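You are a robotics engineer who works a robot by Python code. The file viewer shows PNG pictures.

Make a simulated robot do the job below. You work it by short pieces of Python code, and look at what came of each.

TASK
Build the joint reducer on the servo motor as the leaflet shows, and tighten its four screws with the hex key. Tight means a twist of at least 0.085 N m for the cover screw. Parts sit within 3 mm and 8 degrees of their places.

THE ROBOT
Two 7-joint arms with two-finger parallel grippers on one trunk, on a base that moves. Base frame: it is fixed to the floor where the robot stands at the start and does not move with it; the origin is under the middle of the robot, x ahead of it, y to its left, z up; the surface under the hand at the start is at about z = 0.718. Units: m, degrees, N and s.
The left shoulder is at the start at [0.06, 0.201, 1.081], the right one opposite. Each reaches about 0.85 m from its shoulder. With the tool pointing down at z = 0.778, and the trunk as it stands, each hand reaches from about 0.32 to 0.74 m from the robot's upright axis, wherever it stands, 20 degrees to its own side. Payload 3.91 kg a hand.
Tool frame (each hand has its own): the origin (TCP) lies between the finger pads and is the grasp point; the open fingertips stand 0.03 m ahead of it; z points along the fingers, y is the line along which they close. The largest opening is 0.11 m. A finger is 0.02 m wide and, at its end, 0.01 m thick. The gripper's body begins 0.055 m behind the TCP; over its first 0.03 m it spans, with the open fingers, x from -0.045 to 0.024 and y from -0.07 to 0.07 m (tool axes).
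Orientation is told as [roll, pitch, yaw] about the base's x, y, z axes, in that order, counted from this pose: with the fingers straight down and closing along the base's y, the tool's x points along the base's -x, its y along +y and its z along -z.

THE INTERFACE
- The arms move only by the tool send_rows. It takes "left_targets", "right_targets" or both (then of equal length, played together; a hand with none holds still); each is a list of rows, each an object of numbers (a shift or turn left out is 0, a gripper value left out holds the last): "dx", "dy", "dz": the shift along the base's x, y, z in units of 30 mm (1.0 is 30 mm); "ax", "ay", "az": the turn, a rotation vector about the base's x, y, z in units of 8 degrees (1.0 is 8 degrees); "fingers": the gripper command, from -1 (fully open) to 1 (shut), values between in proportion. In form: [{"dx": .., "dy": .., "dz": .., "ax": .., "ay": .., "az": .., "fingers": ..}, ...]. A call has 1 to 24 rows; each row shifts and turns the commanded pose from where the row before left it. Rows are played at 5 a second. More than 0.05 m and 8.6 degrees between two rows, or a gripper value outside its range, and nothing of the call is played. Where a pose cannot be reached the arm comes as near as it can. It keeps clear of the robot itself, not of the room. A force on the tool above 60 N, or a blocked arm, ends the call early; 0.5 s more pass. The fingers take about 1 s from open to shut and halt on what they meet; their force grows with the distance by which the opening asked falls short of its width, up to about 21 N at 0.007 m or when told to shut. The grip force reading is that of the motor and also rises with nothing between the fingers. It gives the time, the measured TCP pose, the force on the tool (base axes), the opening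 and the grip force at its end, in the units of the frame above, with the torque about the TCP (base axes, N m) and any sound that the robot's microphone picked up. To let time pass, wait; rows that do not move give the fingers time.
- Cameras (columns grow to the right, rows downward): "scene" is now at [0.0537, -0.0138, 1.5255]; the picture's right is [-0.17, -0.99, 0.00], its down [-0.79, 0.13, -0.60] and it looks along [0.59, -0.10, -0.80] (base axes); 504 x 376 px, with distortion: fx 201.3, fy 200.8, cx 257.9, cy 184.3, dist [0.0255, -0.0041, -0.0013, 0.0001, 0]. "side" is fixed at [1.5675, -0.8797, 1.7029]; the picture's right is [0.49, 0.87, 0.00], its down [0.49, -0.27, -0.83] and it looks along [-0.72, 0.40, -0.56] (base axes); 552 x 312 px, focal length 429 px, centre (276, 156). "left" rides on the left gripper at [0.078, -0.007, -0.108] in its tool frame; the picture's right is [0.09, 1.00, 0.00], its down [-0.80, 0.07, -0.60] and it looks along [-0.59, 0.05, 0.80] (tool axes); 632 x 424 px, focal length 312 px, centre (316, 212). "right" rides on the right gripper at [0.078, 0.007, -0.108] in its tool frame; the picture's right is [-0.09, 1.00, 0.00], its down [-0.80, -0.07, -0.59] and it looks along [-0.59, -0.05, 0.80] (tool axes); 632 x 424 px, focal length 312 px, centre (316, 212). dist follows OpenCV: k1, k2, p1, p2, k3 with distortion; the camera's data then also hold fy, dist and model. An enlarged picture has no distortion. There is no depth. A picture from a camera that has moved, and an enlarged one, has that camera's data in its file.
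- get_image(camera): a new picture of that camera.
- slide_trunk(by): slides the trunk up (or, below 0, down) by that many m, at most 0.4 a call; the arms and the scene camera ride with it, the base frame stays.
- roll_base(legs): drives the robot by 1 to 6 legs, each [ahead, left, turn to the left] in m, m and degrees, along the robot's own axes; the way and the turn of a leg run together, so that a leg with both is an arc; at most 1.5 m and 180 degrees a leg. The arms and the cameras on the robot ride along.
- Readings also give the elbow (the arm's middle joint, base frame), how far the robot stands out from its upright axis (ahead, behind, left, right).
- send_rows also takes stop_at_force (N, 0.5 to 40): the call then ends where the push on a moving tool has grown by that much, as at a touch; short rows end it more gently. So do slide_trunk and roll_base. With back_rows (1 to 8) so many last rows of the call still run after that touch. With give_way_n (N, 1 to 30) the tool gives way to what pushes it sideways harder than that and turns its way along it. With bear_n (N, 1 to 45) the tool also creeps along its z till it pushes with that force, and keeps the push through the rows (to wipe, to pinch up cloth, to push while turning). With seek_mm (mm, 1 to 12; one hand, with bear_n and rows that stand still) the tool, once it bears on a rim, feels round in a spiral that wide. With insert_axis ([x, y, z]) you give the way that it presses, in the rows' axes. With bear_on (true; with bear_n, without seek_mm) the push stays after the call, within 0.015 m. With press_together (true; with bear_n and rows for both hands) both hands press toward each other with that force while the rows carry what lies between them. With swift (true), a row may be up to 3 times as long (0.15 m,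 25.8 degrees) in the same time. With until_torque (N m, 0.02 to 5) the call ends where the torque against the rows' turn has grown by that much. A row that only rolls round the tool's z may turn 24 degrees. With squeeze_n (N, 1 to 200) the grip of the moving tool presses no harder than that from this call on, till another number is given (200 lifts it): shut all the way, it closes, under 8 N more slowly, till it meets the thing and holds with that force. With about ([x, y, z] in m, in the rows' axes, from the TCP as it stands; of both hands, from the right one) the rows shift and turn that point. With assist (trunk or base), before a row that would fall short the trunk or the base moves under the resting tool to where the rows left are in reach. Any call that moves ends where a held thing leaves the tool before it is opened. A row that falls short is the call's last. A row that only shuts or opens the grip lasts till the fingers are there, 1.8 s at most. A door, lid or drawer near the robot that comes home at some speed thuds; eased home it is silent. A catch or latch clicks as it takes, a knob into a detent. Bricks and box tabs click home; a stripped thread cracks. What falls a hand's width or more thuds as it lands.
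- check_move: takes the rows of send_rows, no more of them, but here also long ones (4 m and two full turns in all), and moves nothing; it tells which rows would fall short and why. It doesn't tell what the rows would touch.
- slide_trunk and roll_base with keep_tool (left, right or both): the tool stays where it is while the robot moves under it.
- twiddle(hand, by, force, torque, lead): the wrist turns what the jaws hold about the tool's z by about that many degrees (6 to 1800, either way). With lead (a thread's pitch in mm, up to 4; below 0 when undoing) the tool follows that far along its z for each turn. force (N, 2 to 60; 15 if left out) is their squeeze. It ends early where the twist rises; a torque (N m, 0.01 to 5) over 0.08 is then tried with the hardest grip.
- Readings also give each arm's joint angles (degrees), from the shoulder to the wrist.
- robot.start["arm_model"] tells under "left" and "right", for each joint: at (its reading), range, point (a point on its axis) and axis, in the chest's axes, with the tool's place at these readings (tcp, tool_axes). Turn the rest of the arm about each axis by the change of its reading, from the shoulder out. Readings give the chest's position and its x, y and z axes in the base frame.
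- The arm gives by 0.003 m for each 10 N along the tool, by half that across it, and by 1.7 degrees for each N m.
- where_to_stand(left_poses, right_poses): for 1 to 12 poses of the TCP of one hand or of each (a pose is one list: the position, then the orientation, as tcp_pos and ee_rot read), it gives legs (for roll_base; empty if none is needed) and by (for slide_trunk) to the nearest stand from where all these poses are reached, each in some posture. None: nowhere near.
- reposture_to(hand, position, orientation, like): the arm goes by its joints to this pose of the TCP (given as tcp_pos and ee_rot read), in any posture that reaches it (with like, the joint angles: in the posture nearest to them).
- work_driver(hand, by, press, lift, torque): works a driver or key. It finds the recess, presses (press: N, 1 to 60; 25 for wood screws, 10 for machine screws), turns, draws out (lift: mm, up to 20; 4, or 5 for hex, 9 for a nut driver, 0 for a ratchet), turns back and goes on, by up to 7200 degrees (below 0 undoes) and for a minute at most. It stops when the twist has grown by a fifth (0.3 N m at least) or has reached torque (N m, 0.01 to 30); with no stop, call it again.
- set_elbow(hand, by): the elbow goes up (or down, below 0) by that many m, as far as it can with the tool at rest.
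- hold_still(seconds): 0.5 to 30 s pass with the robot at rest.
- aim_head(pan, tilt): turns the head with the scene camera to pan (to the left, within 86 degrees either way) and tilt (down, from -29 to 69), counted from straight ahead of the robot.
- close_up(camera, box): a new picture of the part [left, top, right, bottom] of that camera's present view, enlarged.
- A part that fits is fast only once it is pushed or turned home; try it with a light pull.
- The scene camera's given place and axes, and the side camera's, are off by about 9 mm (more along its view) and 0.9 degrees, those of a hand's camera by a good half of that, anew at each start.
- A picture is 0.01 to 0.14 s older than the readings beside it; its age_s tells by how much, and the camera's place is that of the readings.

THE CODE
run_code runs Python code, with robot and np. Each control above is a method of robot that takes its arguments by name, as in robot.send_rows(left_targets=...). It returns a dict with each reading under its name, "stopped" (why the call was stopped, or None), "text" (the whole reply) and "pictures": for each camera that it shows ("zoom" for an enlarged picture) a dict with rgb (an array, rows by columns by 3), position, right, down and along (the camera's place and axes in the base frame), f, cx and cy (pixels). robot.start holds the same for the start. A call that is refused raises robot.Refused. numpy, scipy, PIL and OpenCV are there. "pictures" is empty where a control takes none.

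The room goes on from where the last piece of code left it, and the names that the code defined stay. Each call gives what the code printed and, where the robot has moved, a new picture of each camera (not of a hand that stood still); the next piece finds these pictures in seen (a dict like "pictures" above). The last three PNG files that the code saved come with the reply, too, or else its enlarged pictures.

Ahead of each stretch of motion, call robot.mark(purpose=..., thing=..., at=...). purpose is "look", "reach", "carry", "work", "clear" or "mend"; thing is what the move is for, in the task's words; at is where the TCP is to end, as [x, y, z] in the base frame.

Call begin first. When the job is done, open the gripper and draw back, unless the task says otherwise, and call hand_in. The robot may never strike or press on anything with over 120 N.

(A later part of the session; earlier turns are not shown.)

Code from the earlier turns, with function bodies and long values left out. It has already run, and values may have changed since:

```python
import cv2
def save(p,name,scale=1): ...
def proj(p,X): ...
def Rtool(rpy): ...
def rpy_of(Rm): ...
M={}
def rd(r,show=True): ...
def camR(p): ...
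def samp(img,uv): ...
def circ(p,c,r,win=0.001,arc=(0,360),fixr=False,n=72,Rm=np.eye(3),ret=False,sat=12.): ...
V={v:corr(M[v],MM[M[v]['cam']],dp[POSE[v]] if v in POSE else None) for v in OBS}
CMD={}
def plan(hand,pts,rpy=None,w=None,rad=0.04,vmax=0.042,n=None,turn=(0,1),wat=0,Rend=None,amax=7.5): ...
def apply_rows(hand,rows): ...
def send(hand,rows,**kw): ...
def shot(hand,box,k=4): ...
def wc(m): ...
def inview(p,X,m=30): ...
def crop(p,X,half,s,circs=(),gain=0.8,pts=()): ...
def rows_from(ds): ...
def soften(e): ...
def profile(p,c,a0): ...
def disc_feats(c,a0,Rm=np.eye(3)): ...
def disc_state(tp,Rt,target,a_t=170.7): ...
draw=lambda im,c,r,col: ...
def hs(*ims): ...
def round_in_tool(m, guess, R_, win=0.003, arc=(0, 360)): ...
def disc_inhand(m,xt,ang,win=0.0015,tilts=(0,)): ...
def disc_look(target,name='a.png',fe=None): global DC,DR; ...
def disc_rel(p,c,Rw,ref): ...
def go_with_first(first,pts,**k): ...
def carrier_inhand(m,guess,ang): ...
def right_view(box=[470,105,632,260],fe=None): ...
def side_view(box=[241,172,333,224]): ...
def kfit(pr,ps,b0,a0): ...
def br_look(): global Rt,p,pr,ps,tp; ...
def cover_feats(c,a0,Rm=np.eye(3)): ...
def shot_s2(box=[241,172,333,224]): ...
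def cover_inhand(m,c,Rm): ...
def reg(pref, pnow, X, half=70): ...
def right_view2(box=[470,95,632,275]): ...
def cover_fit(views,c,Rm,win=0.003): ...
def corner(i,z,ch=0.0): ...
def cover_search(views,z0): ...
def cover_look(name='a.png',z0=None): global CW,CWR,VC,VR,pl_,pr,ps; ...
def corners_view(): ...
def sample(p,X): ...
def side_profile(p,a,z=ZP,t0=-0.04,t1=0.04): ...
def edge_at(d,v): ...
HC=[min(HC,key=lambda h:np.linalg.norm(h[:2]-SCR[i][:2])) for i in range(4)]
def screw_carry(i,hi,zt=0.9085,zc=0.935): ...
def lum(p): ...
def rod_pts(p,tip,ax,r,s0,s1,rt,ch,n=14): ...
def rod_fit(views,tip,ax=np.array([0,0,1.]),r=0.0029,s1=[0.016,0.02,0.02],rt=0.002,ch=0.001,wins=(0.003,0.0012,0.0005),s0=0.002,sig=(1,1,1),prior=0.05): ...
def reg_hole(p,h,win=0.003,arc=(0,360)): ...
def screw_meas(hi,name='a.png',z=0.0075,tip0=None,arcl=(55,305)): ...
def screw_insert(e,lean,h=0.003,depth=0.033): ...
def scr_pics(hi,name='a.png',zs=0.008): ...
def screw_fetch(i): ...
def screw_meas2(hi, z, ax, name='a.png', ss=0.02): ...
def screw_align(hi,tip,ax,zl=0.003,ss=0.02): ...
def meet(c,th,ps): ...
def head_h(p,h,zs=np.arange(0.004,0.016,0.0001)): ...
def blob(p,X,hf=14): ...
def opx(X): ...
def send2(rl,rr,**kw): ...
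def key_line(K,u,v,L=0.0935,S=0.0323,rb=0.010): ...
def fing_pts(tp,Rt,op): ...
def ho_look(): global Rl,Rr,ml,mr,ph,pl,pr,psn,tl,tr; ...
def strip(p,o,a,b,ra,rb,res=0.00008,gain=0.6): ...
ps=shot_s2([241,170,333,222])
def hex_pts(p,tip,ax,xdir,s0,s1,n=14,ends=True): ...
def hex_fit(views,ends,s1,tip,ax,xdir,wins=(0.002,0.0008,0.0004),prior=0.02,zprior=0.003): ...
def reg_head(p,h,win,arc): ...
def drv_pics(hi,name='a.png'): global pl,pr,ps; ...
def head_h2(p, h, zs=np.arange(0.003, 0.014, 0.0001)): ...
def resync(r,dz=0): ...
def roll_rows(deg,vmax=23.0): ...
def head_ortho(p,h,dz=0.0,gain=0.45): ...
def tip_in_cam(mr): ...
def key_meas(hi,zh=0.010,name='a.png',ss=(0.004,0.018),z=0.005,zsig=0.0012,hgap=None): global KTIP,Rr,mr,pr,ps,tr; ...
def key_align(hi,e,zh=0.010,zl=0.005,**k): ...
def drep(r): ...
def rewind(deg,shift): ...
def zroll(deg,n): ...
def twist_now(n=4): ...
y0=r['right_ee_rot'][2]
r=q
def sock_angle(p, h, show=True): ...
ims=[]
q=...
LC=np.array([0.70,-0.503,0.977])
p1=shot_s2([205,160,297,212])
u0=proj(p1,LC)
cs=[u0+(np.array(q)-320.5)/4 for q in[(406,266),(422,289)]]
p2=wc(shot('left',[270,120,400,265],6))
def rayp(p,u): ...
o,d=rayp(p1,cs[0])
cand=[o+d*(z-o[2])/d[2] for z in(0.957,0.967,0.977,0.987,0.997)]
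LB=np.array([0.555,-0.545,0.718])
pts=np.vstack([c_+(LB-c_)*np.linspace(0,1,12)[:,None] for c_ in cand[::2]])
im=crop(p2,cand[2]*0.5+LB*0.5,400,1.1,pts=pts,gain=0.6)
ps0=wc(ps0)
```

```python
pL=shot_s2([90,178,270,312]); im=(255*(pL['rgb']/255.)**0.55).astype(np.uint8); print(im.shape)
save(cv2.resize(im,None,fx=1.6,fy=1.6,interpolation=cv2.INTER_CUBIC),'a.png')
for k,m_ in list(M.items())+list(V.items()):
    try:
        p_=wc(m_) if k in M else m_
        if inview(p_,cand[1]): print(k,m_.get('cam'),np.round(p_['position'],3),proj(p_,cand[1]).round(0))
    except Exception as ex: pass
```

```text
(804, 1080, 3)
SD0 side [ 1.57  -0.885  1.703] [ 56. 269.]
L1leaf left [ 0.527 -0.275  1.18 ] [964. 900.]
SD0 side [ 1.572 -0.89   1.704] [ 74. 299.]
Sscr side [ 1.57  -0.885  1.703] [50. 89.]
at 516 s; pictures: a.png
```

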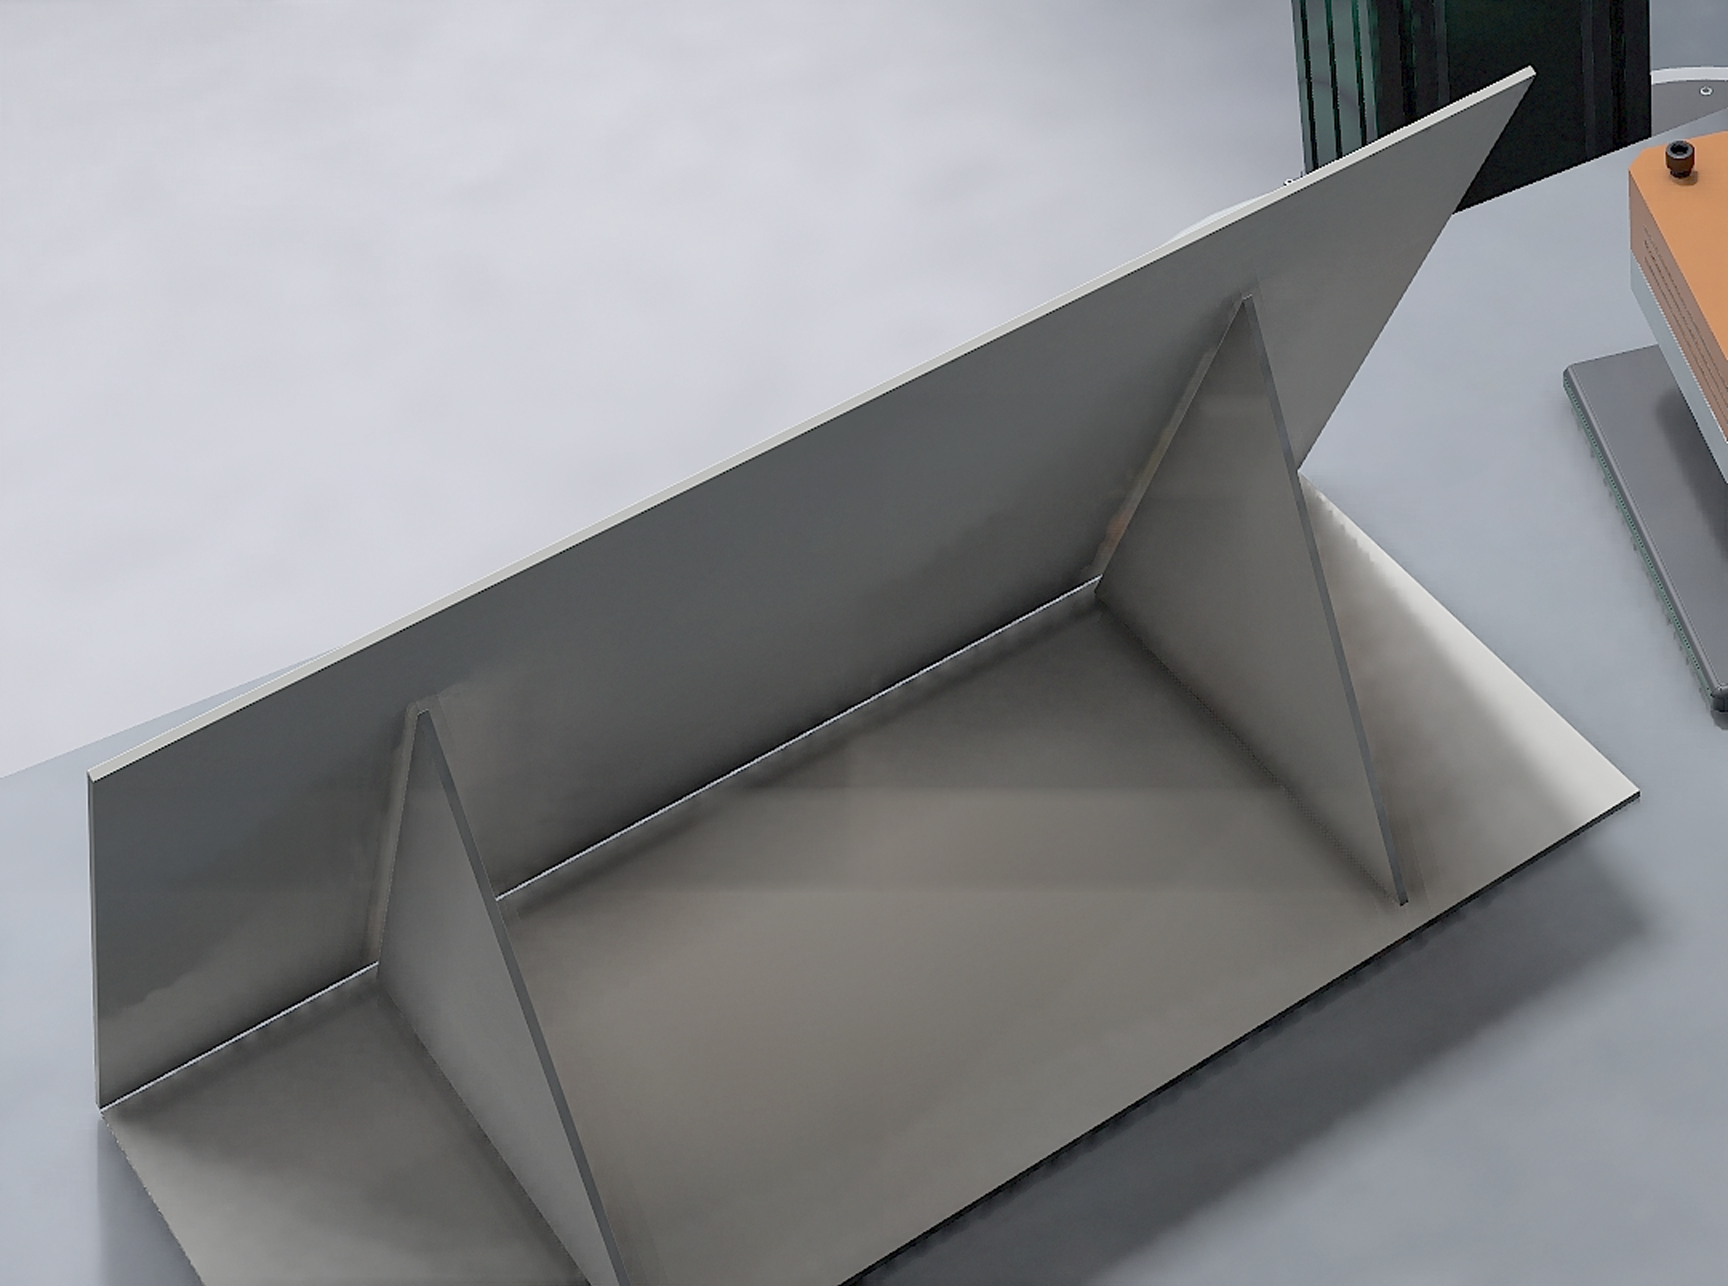

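```python
def onzp(p,u,z):
    o,d=rayp(p,u); return o+d*(z-o[2])/d[2]
U={k:(np.array(v)+0.5)/1.6-0.5 for k,v in dict(tl=(1535,74),tr=(93,781),bl=(1298,470),br=(101,1107),fl=(1640,793),tlf=(1531,66)).items()}
bl,br,fl=onzp(pL,U['bl'],0.7205),onzp(pL,U['br'],0.7205),onzp(pL,U['fl'],0.7215); W=np.linalg.norm(bl-br); n_=(bl-br)/W
print(bl.round(4),br.round(4),fl.round(4),W,np.degrees(np.arctan2(n_[1],n_[0])),((fl-bl)@n_))
for z in(0.93,0.94,0.95,0.96,0.97,0.98):
    a,b=onzp(pL,U['tl'],z),onzp(pL,U['tr'],z); print(z,a.round(4),'width',np.linalg.norm(a-b).round(4),'side offsets',((a-bl)@n_).round(4),((b-br)@n_).round(4),'to screw',np.linalg.norm((a-HC[1])[:2]).round(4))
p_=wc(M['L1leaf']); save(crop(p_,cand[1],300,1.3,pts=[onzp(pL,U['tlf'],z) for z in(0.93,0.94,0.95,0.96,0.97,0.98)],gain=0.7),'a.png')
```

```text
[ 0.5566 -0.5221  0.7205] [ 0.6375 -0.9354  0.7205] [ 0.7472 -0.4863  0.7215] 0.4211909899898992 101.06833163495719 -0.0015328519774998955
0.93 [ 0.6436 -0.4649  0.93  ] width 0.4519 side offsets 0.0394 0.0087 to screw 0.0826
0.94 [ 0.6556 -0.4704  0.94  ] width 0.446 side offsets 0.0317 0.0069 to screw 0.0782
0.95 [ 0.6676 -0.4758  0.95  ] width 0.4402 side offsets 0.0241 0.0051 to screw 0.076
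0.96 [ 0.6795 -0.4812  0.96  ] width 0.4343 side offsets 0.0165 0.0033 to screw 0.076
0.97 [ 0.6915 -0.4866  0.97  ] width 0.4285 side offsets 0.0089 0.0015 to screw 0.0782
0.98 [ 0.7035 -0.4921  0.98  ] width 0.4227 side offsets 0.0012 -0.0002 to screw 0.0825
at 516 s; pictures: a.png
```

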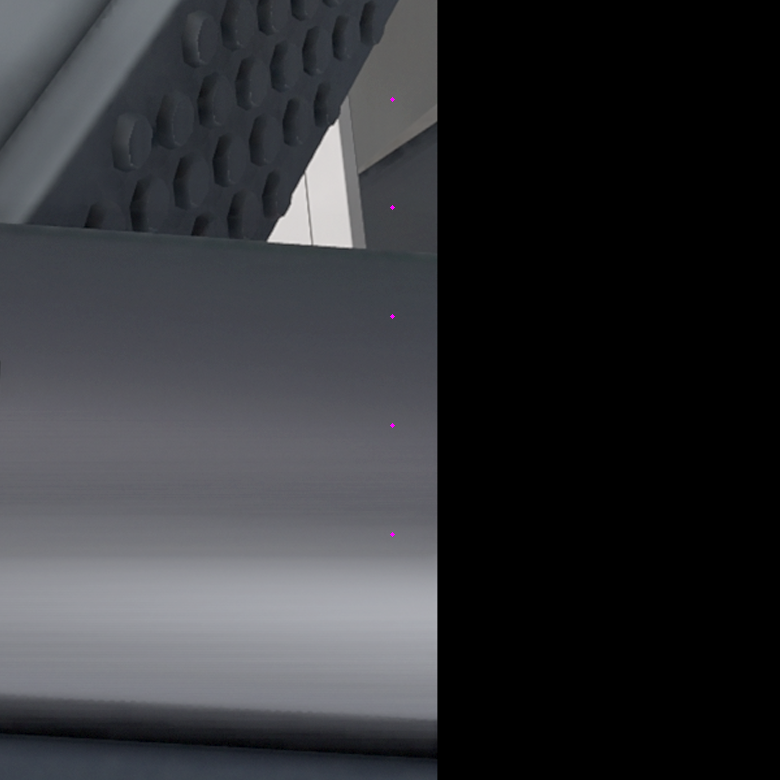

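```python
ph=shot_s2([262,115,354,185]); tr=np.r_[HC[3][:2],0.9105]+[0.0,0.0,0]; Rr=Rtool(r['right_ee_rot'])
pts=[tr+Rr@[x,0,-z] for x in(0.07,0.083,0.10) for z in(0.072,0.09,0.108)]
save(crop(ph,tr+[0,0,0.07],200,2.5,pts=pts,gain=0.5),'a.png')
```

```text
at 516 s; pictures: a.png
```

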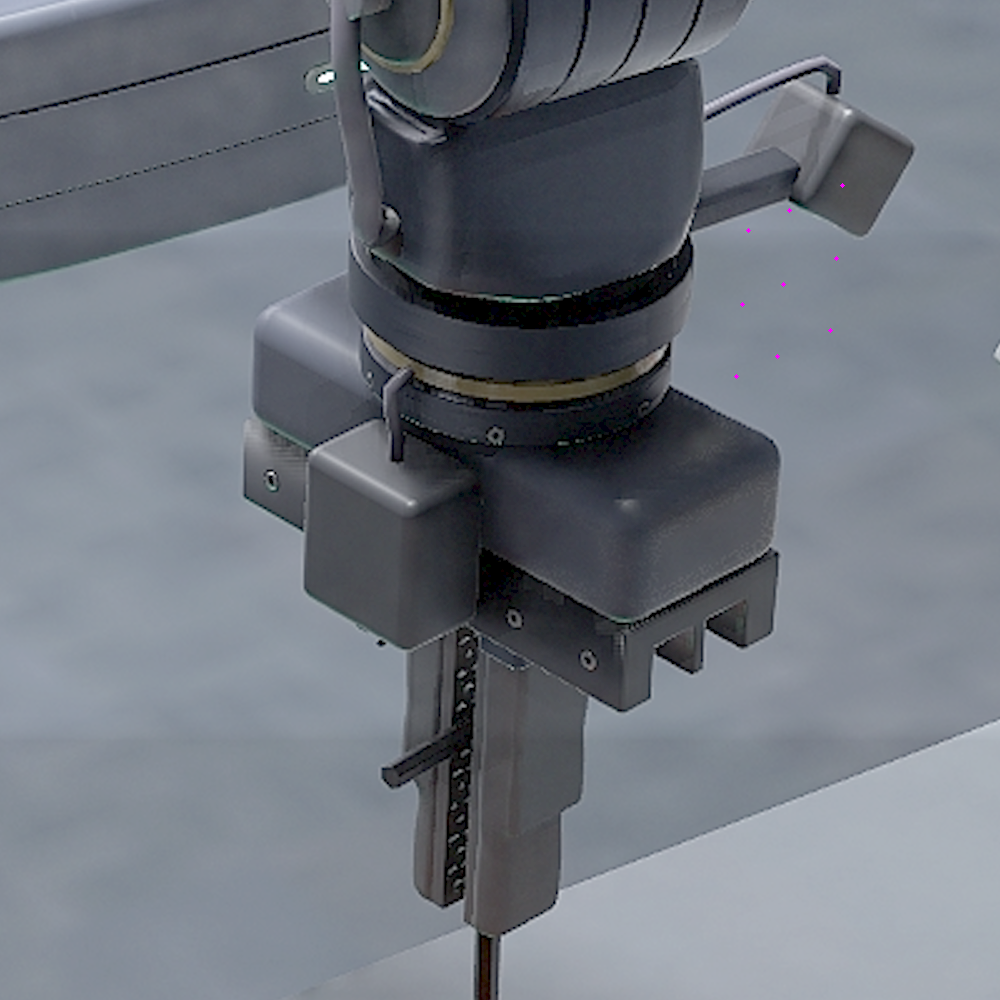

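```python
def next_screw(hi,yaw_now,yaw_to,zc=0.953,name='',ease=3.0,off=(0.0045,-0.0008),via=None):
    sv=[CMD['right'][0].copy(),CMD['right'][1].copy()]
    first=zroll(-ease,1)+rows_from([[0,0,0.003]]); apply_rows('right',first)
    c0=CMD['right'][0].copy(); tgt=np.r_[HC[hi][:2]-off,0.9245]
    y1=yaw_now+ease+52
    rows=plan('right',[[c0[0],c0[1],zc],[tgt[0],tgt[1],zc],tgt],rpy=[0,0,y1],rad=[0.025,0.02,0],vmax=0.034,turn=(0.18,1),amax=8.3)
    CMD['right']=sv; rows=first+rows; rest=yaw_to-y1; n=int(np.ceil(rest/23)); rows2=[dict(az=rest/(n-0.5)/8)]*(n-1)+[dict(az=rest/(n-0.5)/16)]+[dict()]
    print(len(rows),len(rows2)); return rows,rows2
resync(r)
rows,rows2=next_screw(1,r['right_ee_rot'][2],192)
print(robot.check_move(right_targets=(rows+rows2)[:24])['text'])
sv=[CMD['right'][0].copy(),CMD['right'][1].copy()]
for row in rows:
    apply_rows('right',[row]); print((CMD['right'][0]+CMD['right'][1][:,2]*0.0755).round(4),rpy_of(CMD['right'][1]).round(1))
CMD['right']=sv
save(np.zeros((8,8,3),np.uint8),'a.png')
```

```text
13 11
every row is in reach
[ 0.6123 -0.2863  0.8336] [ -0.1  -1.7 -72.6]
[ 0.6123 -0.2863  0.8366] [ -0.1  -1.7 -72.6]
[ 0.6123 -0.2863  0.8408] [ -0.1  -1.7 -72.6]
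[ 0.6123 -0.2863  0.8529] [ -0.1  -1.7 -72.6]
[ 0.6156 -0.2908  0.8707] [ -0.1  -1.6 -69.3]
[ 0.6289 -0.3092  0.8775] [ -0.2  -1.4 -64.2]
[ 0.6451 -0.3318  0.8775] [ -0.2  -1.2 -57.8]
[ 0.6621 -0.3553  0.8775] [ -0.2  -1.  -50.4]
[ 0.6782 -0.3778  0.8775] [ -0.2  -0.7 -42.7]
[ 0.6924 -0.3975  0.8771] [ -0.2  -0.5 -35.3]
[ 0.7001 -0.4083  0.8652] [ -0.1  -0.3 -28.8]
[ 0.7005 -0.4089  0.8532] [ -0.1  -0.1 -23.8]
[ 0.7004 -0.4088  0.849 ] [  0.    0.  -20.6]
at 516 s; pictures: scene, side, a.png
```

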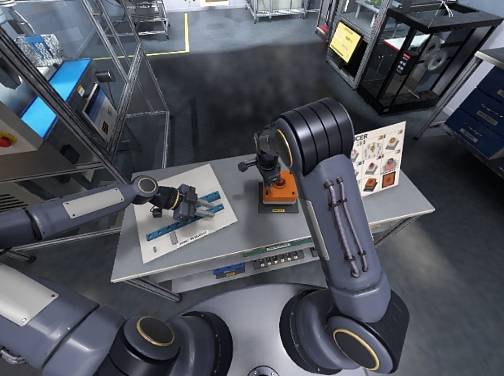

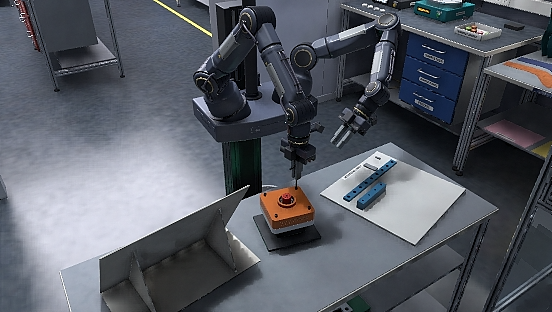

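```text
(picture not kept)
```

```python
robot.mark(purpose='carry',thing='hex key to the far right screw',at=[*map(float,HC[1][:2]),0.9235])
r=send('right',rows+rows2); print(r['right_joint angles'])
e=key_meas(1,z=0.0075,zsig=0.003)
ml=shot('left',[330,160,490,260],6); pl=wc(ml); h=HC[3]+[0,0,0.005]
save(hs(crop(pl,h,60,4,gain=0.6),crop(ps,h,30,8,gain=0.6)),'b.png')
```

```text
t=521.3 right cmd [ 0.7004 -0.4088  0.9245] tcp-cmd [ 0.2 -0.8  0.8]  rot [0.3, 0.1, -168.4] F [-0.6, -1.3, -0.3] T [0.01, 0.04, 0.01] open 0.0045 21.0 | stopped: None
    ["right joints allow a turn about the tool's z of: [360.0, 0.0]"]
[14.7, 55.2, 26.1, 64.5, -44.8, 70.2, -172.0]
tip in tool [ 1.2 -0.1 76.4] side miss -0.23 (head 0.09) k 0.23 tip-head [ 1.5  -1.27  8.45] rpy [   0.32    0.06 -168.37]
at 521 s; pictures: scene, right, side, a.png, b.png
```

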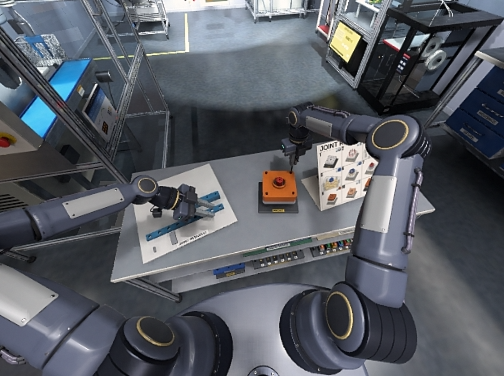

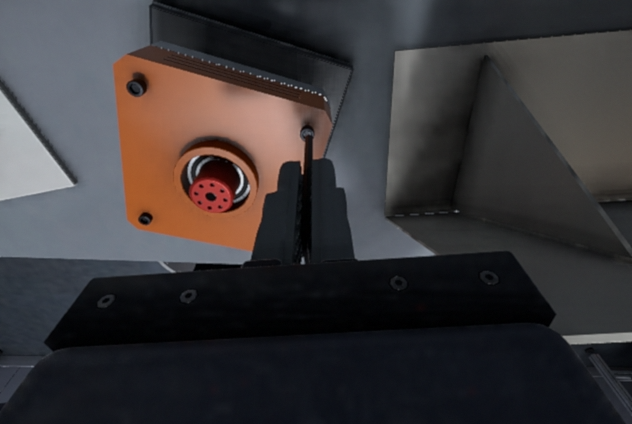

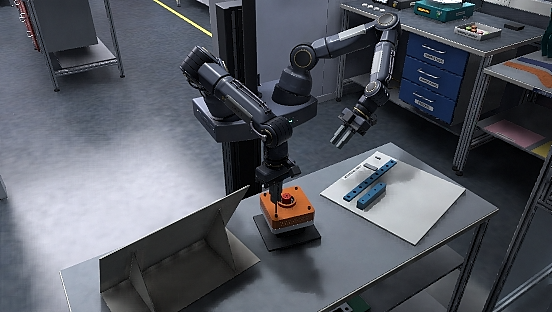

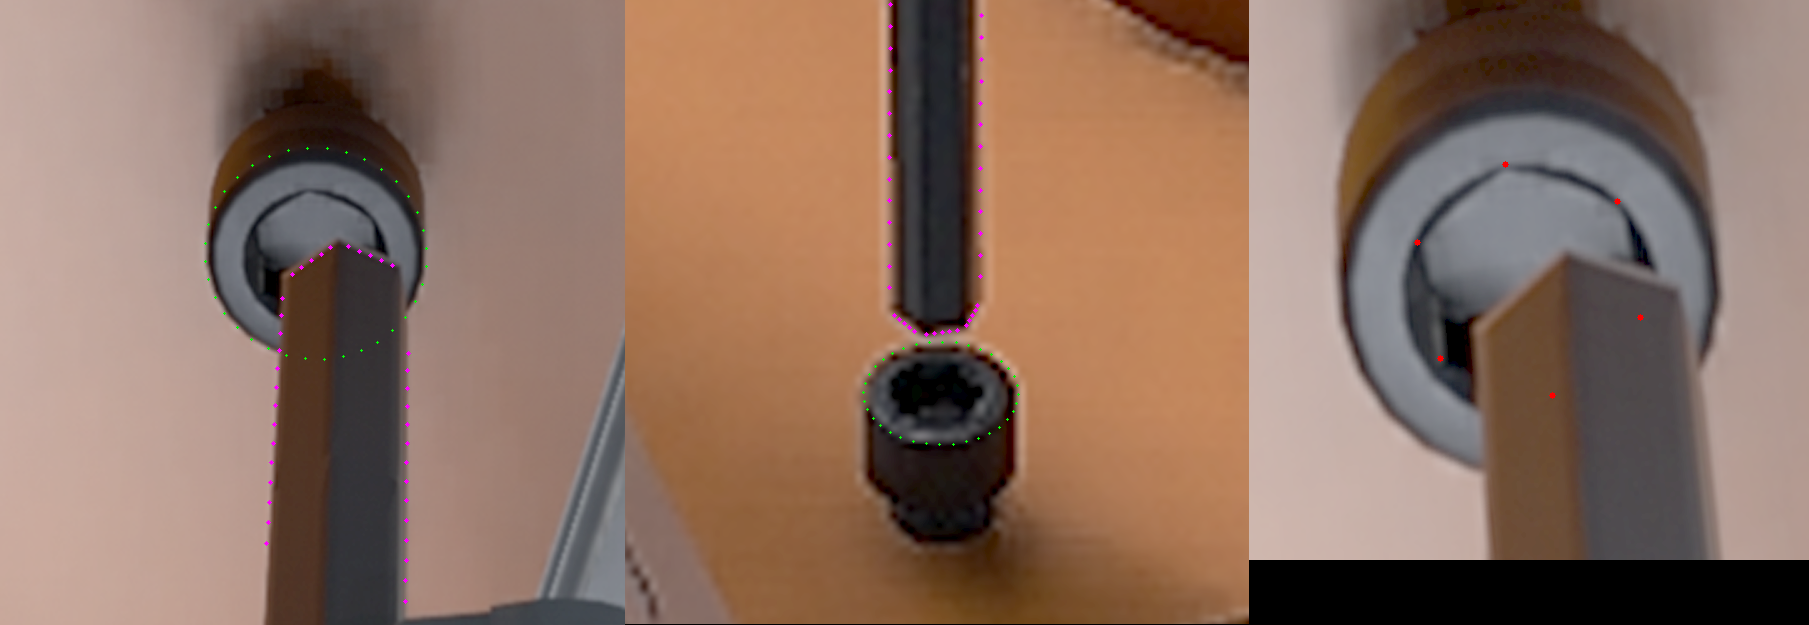

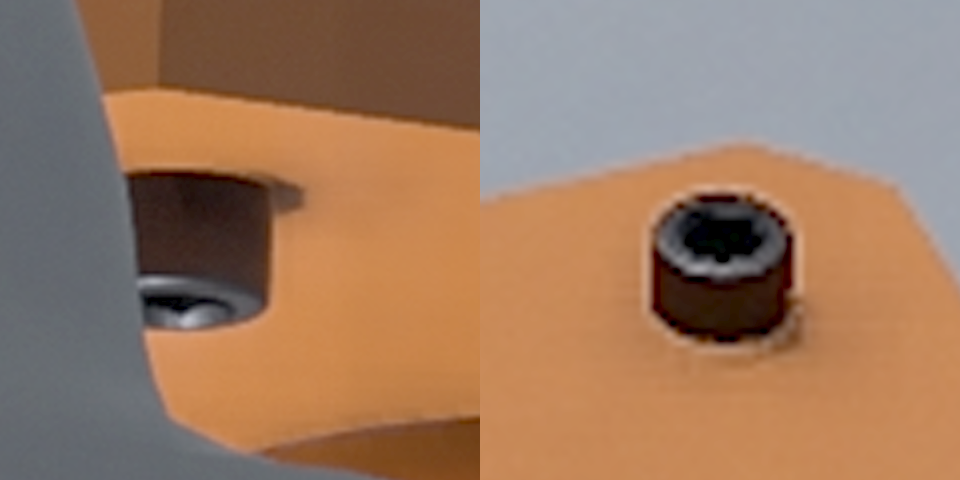

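```python
e=key_align(1,e,zl=0.0055,zsig=0.002)
assert np.linalg.norm(e[:2])<0.0009 and 0.003<e[2]<0.009
robot.mark(purpose='work',thing='far right cover screw, with the hex key',at=[*map(float,HC[1][:2]),0.910])
r=robot.work_driver(hand='right',by=2400,press=10,lift=5,torque=0.12)
drep(r); drv_pics(1,'b.png')
print([round(head_h2(ps,HC[i])*1000,1) for i in range(4)])
```

```text
t=522.0 right cmd [ 0.6995 -0.4081  0.9216] tcp-cmd [ 1.8 -1.  -0.6]  rot [0.3, 0.1, -168.5] F [0.7, 0.2, -1.2] T [0.01, 0.02, 0.0] open 0.0045 20.8 | stopped: None
    ["right joints allow a turn about the tool's z of: [360.0, 0.0]"]
tip in tool [ 1.25 -0.1  76.4 ] side miss -0.03 (head 0.09) k 0.23 tip-head [ 1.85 -0.9   5.62] rpy [   0.25   -0.   -168.46]
Traceback (most recent call last):
  File "code170", line 2, in <module>
    assert np.linalg.norm(e[:2])<0.0009 and 0.003<e[2]<0.009
           ^^^^^^^^^^^^^^^^^^^^^^^^^^^^^^^^^^^^^^^^^^^^^^^^^
AssertionError
at 522 s; pictures: scene, right, side, a.png
```

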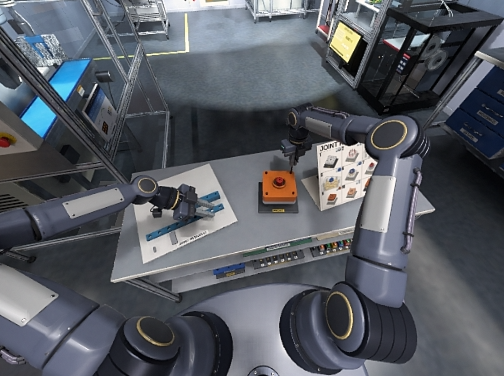

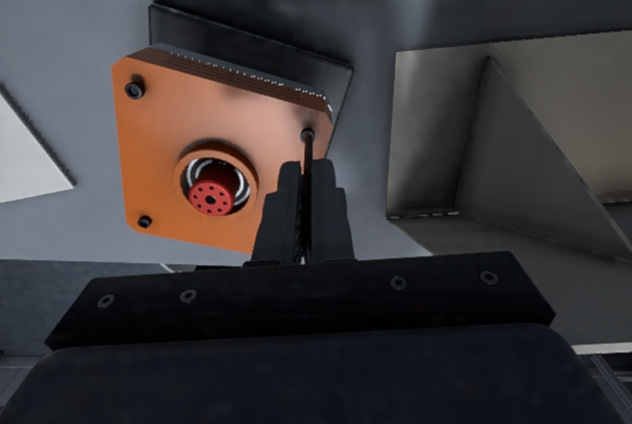

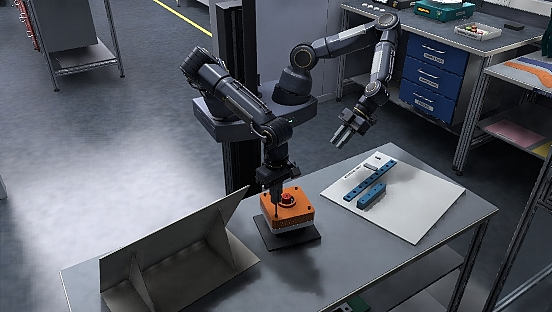

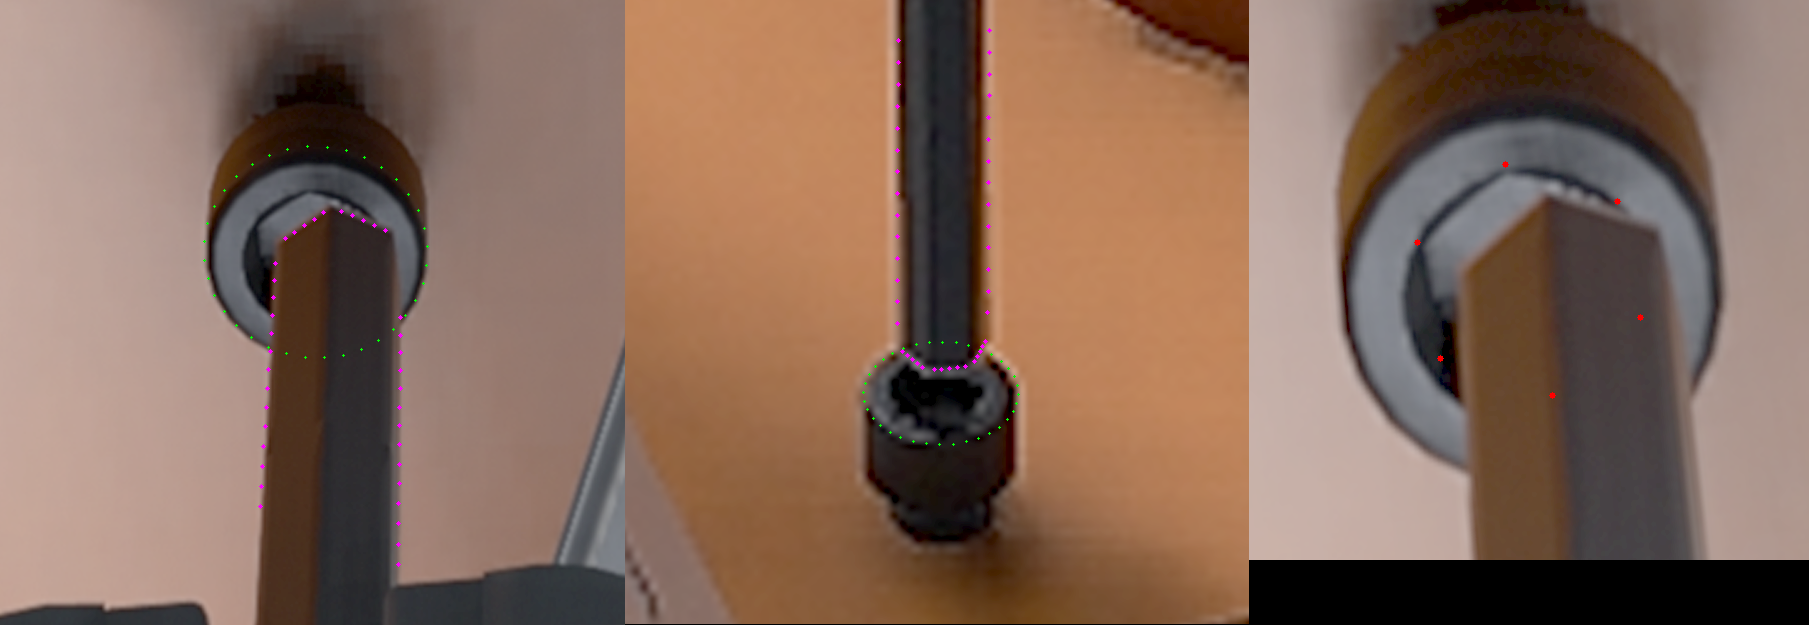

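```python
e=key_align(1,e,zl=0.0055,zsig=0.002)
assert np.linalg.norm(e[:2])<0.001 and 0.003<e[2]<0.009
robot.mark(purpose='work',thing='far right cover screw, with the hex key',at=[*map(float,HC[1][:2]),0.910])
r=robot.work_driver(hand='right',by=2400,press=10,lift=5,torque=0.12)
drep(r); drv_pics(1,'b.png')
print([round(head_h2(ps,HC[i])*1000,1) for i in range(4)])
```

```text
t=522.9 right cmd [ 0.6984 -0.4075  0.9214] tcp-cmd [-0.8 -1.4 -0.1]  rot [0.3, 0.1, -168.5] F [0.3, -0.8, -0.1] T [0.03, 0.02, -0.04] open 0.0045 21.0 | stopped: None
    ["right joints allow a turn about the tool's z of: [360.0, 0.0]"]
tip in tool [ 1.25 -0.05 76.4 ] side miss 0.12 (head 0.09) k 0.23 tip-head [-0.1  -0.02  5.03] rpy [   0.33    0.12 -168.53]
clock: 591.5
right_tcp_pos: [0.6996, -0.4077, 0.9214]
right_ee_rot: [0.1, -1.6, -170.6]
right_wrist_force: [-0.2, 0.3, -0.5]
right_wrist_torque: [0.0, -0.03, 0.02]
right_opening: 0.0045
right_grasp_force: 21.1
right_joint angles: [-20.7, 63.0, -49.2, 62.8, 24.2, 66.0, 154.4]
right_elbow: [0.4319, -0.3265, 1.2593]
turned: 531.0
[np.float64(10.1), np.float64(7.7), np.float64(9.7), np.float64(5.9)]
at 592 s; pictures: scene, side, a.png, b.png
```

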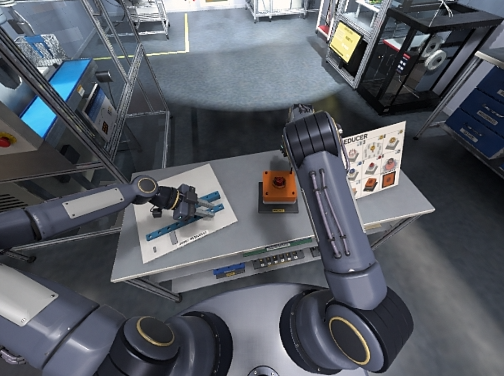

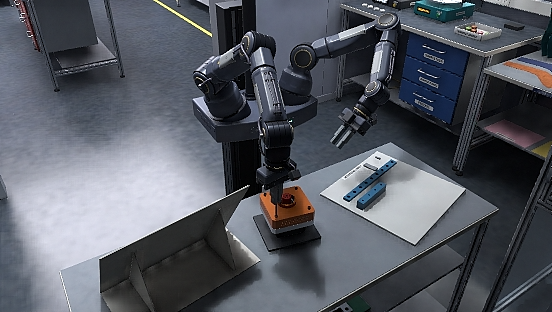

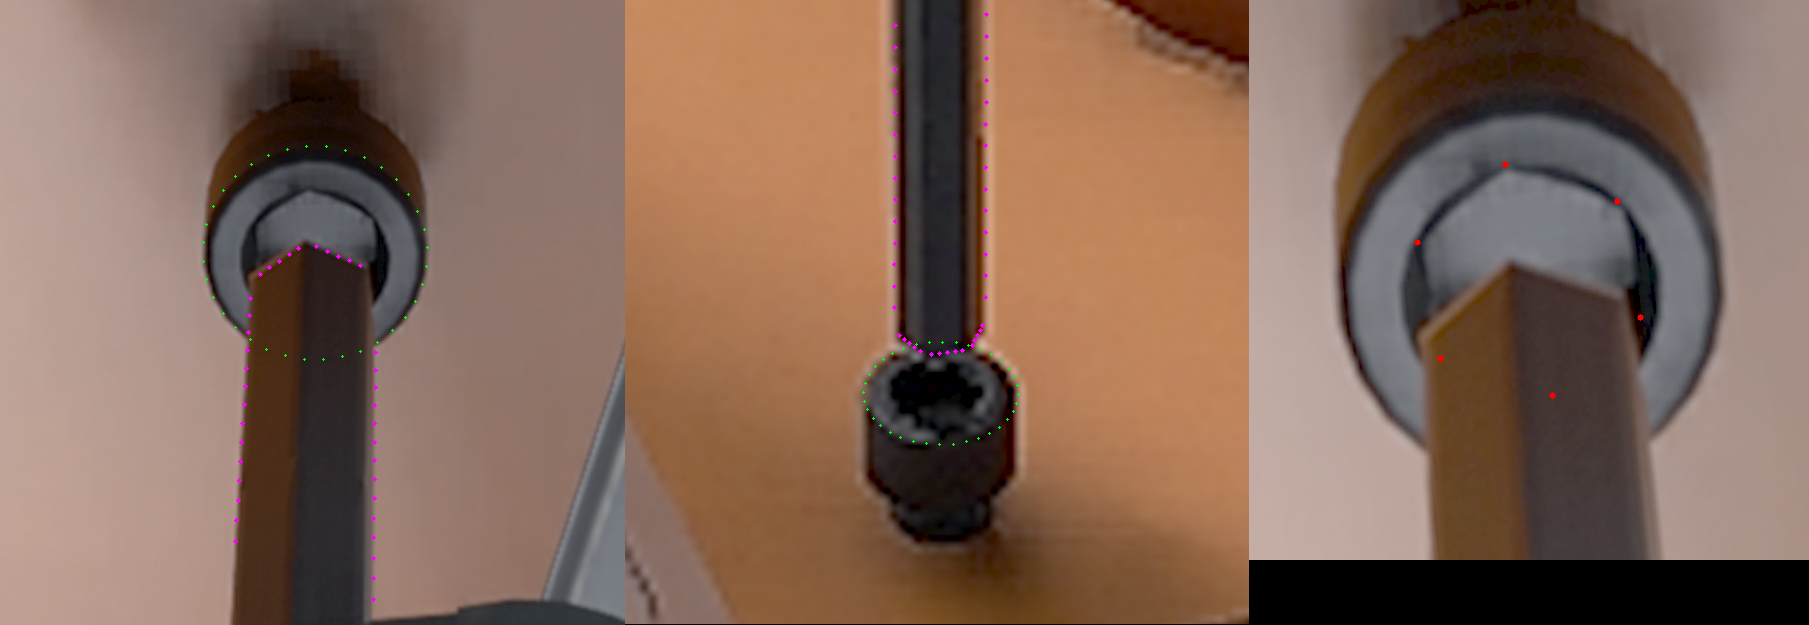

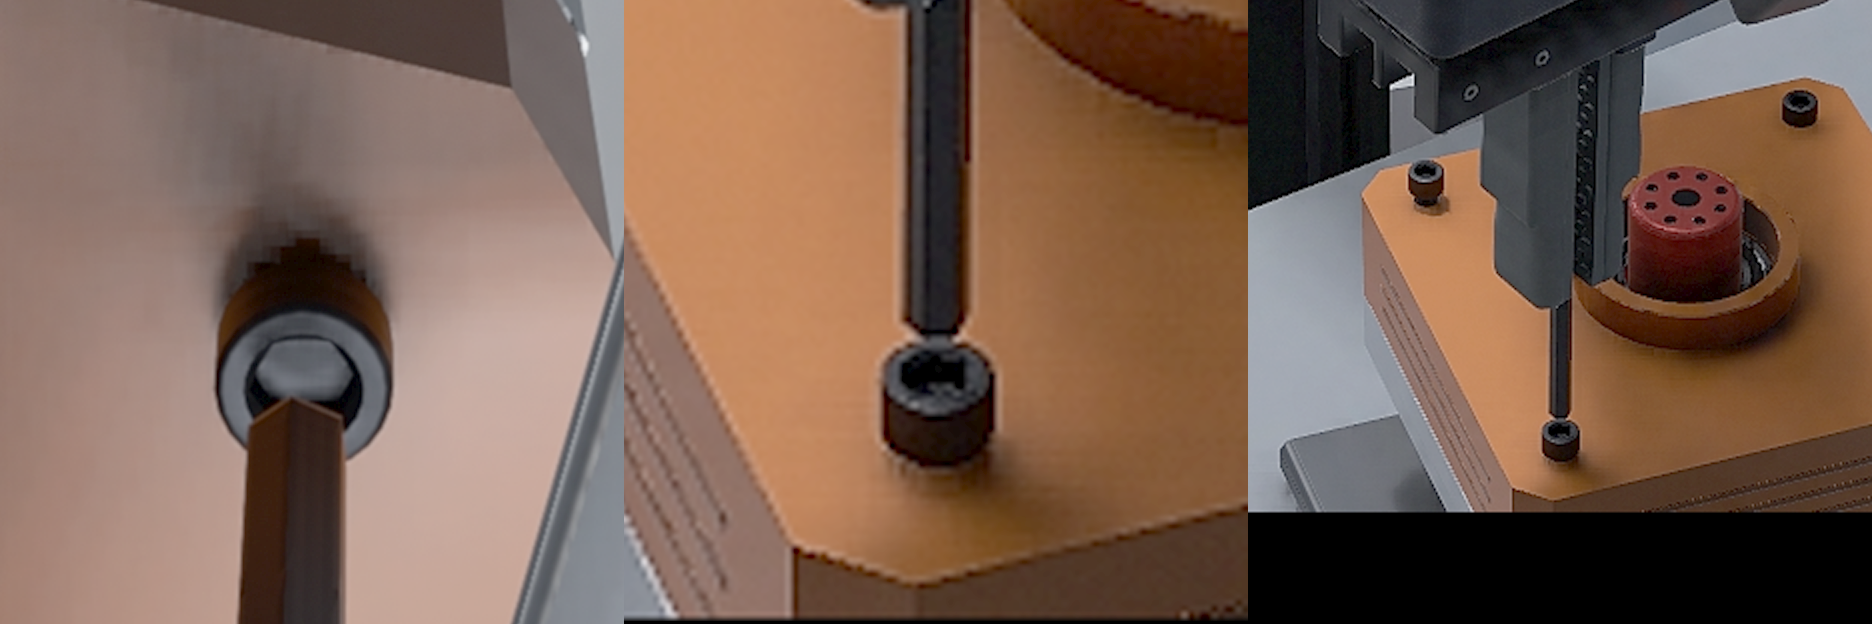

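```python
resync(r)
r=rewind(360.5,[-0.0016,-0.0006,-0.002])
e=key_meas(1,zh=0.0077,z=0.006,zsig=0.003)
```

```text
20 every row is in reach
t=595.8 right cmd [ 0.698  -0.4083  0.9194] tcp-cmd [ 0.2 -1.6 -1.2]  rot [0.0, -0.2, -170.3] F [0.2, -0.1, -1.1] T [0.02, 0.01, 0.0] open 0.0045 21.5 | stopped: None
    ["right joints allow a turn about the tool's z of: [360.0, 0.0]"]
[14.8, 55.5, 25.5, 65.1, -44.3, 69.4, -170.2]
tip in tool [ 1.35 -0.15 76.4 ] side miss 0.46 (head 0.10) k 0.22 tip-head [-0.84 -0.23  4.04] rpy [   0.02   -0.18 -170.23]
at 596 s; pictures: scene, side, a.png
```

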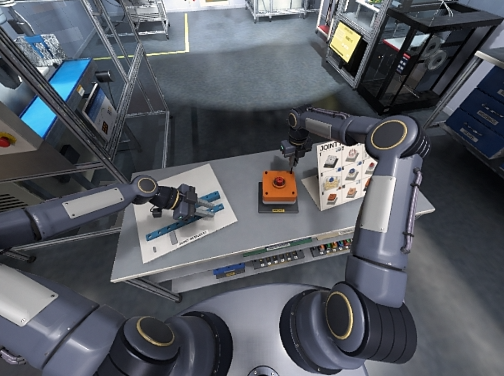

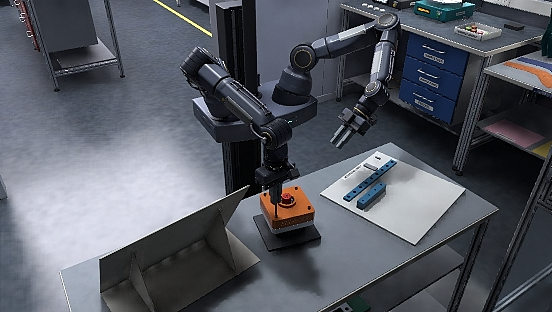

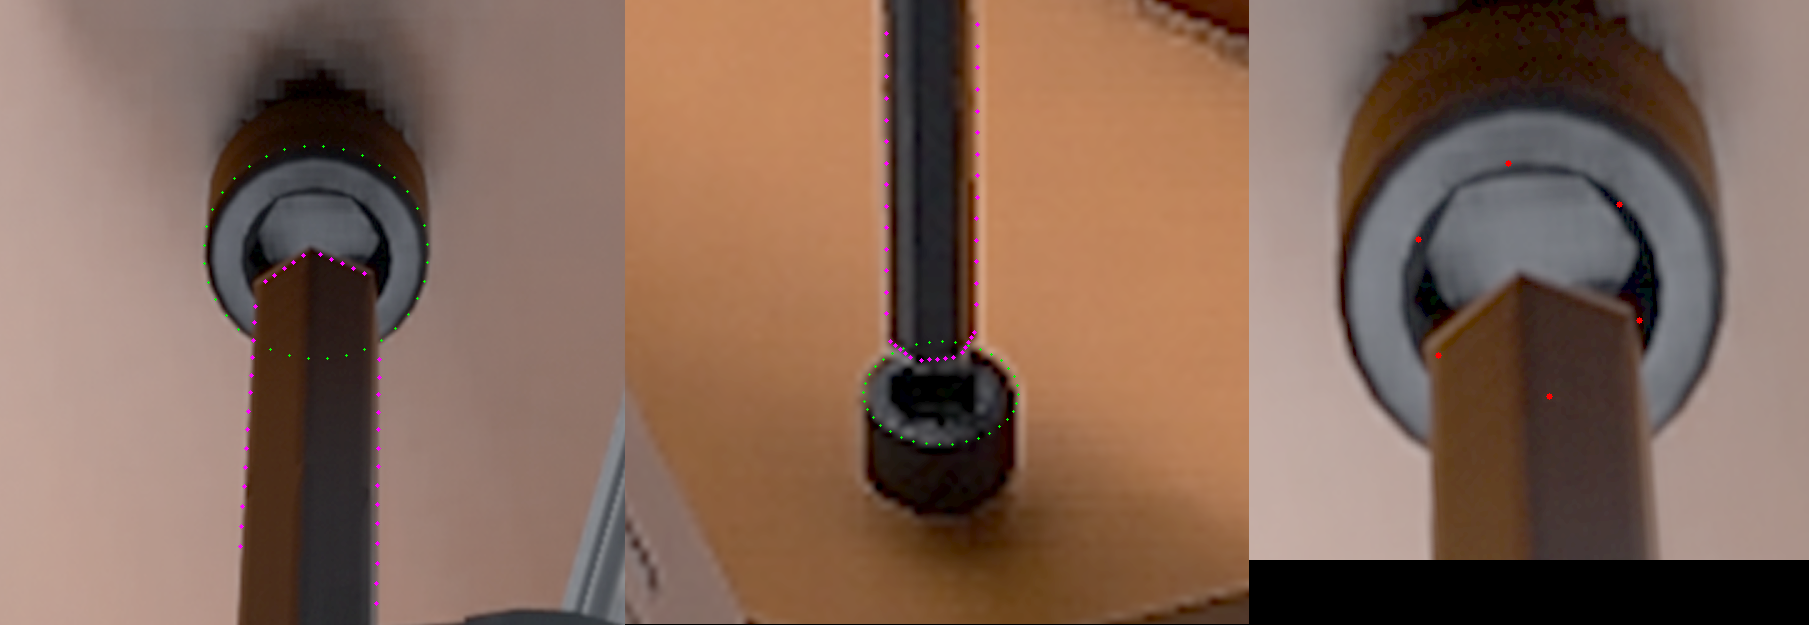

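```python
r=robot.work_driver(hand='right',by=1500,press=10,lift=5,torque=0.12)
drep(r); drv_pics(1,'b.png')
print([round(head_h2(ps,HC[i])*1000,1) for i in range(4)])
```

```text
Traceback (most recent call last):
  File "code173", line 1, in <module>
    r=robot.work_driver(hand='right',by=1500,press=10,lift=5,torque=0.12)
Refused: the controller broke the call off; the robot may have moved
at 659 s; pictures: scene, right, side
```

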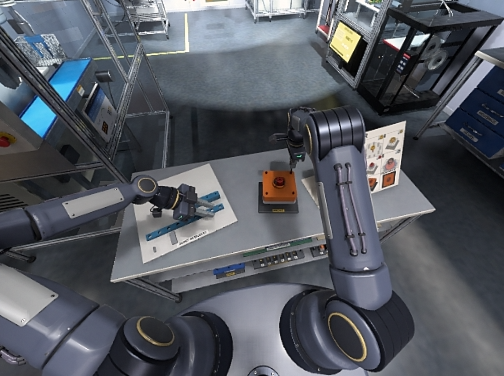

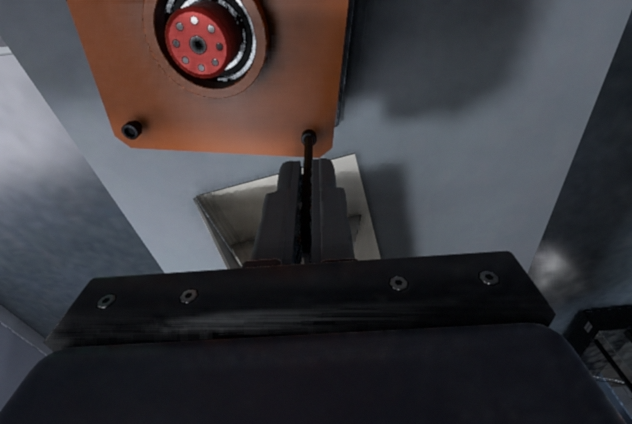

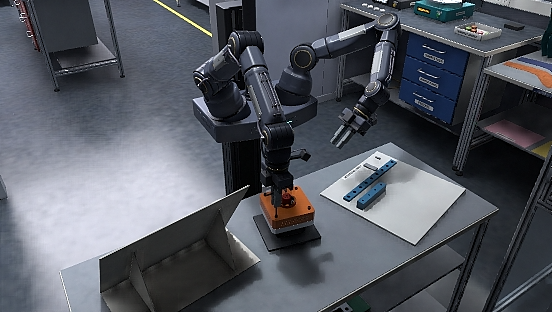

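```python
r=robot.hold_still(seconds=0.5); drep(r); resync(r)
drv_pics(1,'b.png')
print([round(head_h2(ps,HC[i])*1000,1) for i in range(4)])
h=HC[1]+[0,0,0.005]
save(hs(crop(ps,h,40,8,[(HC[1]+[0,0,z],0.00488) for z in(0.0,0.006)],gain=0.6),crop(ps,HC[3]+[0,0,0.005],40,8,[(HC[3]+[0,0,z],0.00488) for z in(0.0,0.006)],gain=0.6)),'a.png')
```

```text
clock: 659.1
right_tcp_pos: [0.7007, -0.408, 0.9097]
right_ee_rot: [0.4, -1.9, -90.6]
right_wrist_force: [0.6, 0.4, -0.8]
right_mean force: [0.46, 0.61, -0.39]
right_wrist_torque: [0.03, 0.01, 0.02]
right_opening: 0.0045
right_grasp_force: 20.9
right_joint angles: [-15.3, 58.4, -34.0, 65.2, 7.7, 59.5, 83.4]
right_elbow: [0.43, -0.3635, 1.2698]
[np.float64(11.9), np.float64(6.4), np.float64(9.7), np.float64(5.8)]
at 659 s; pictures: scene, side, b.png, a.png
```

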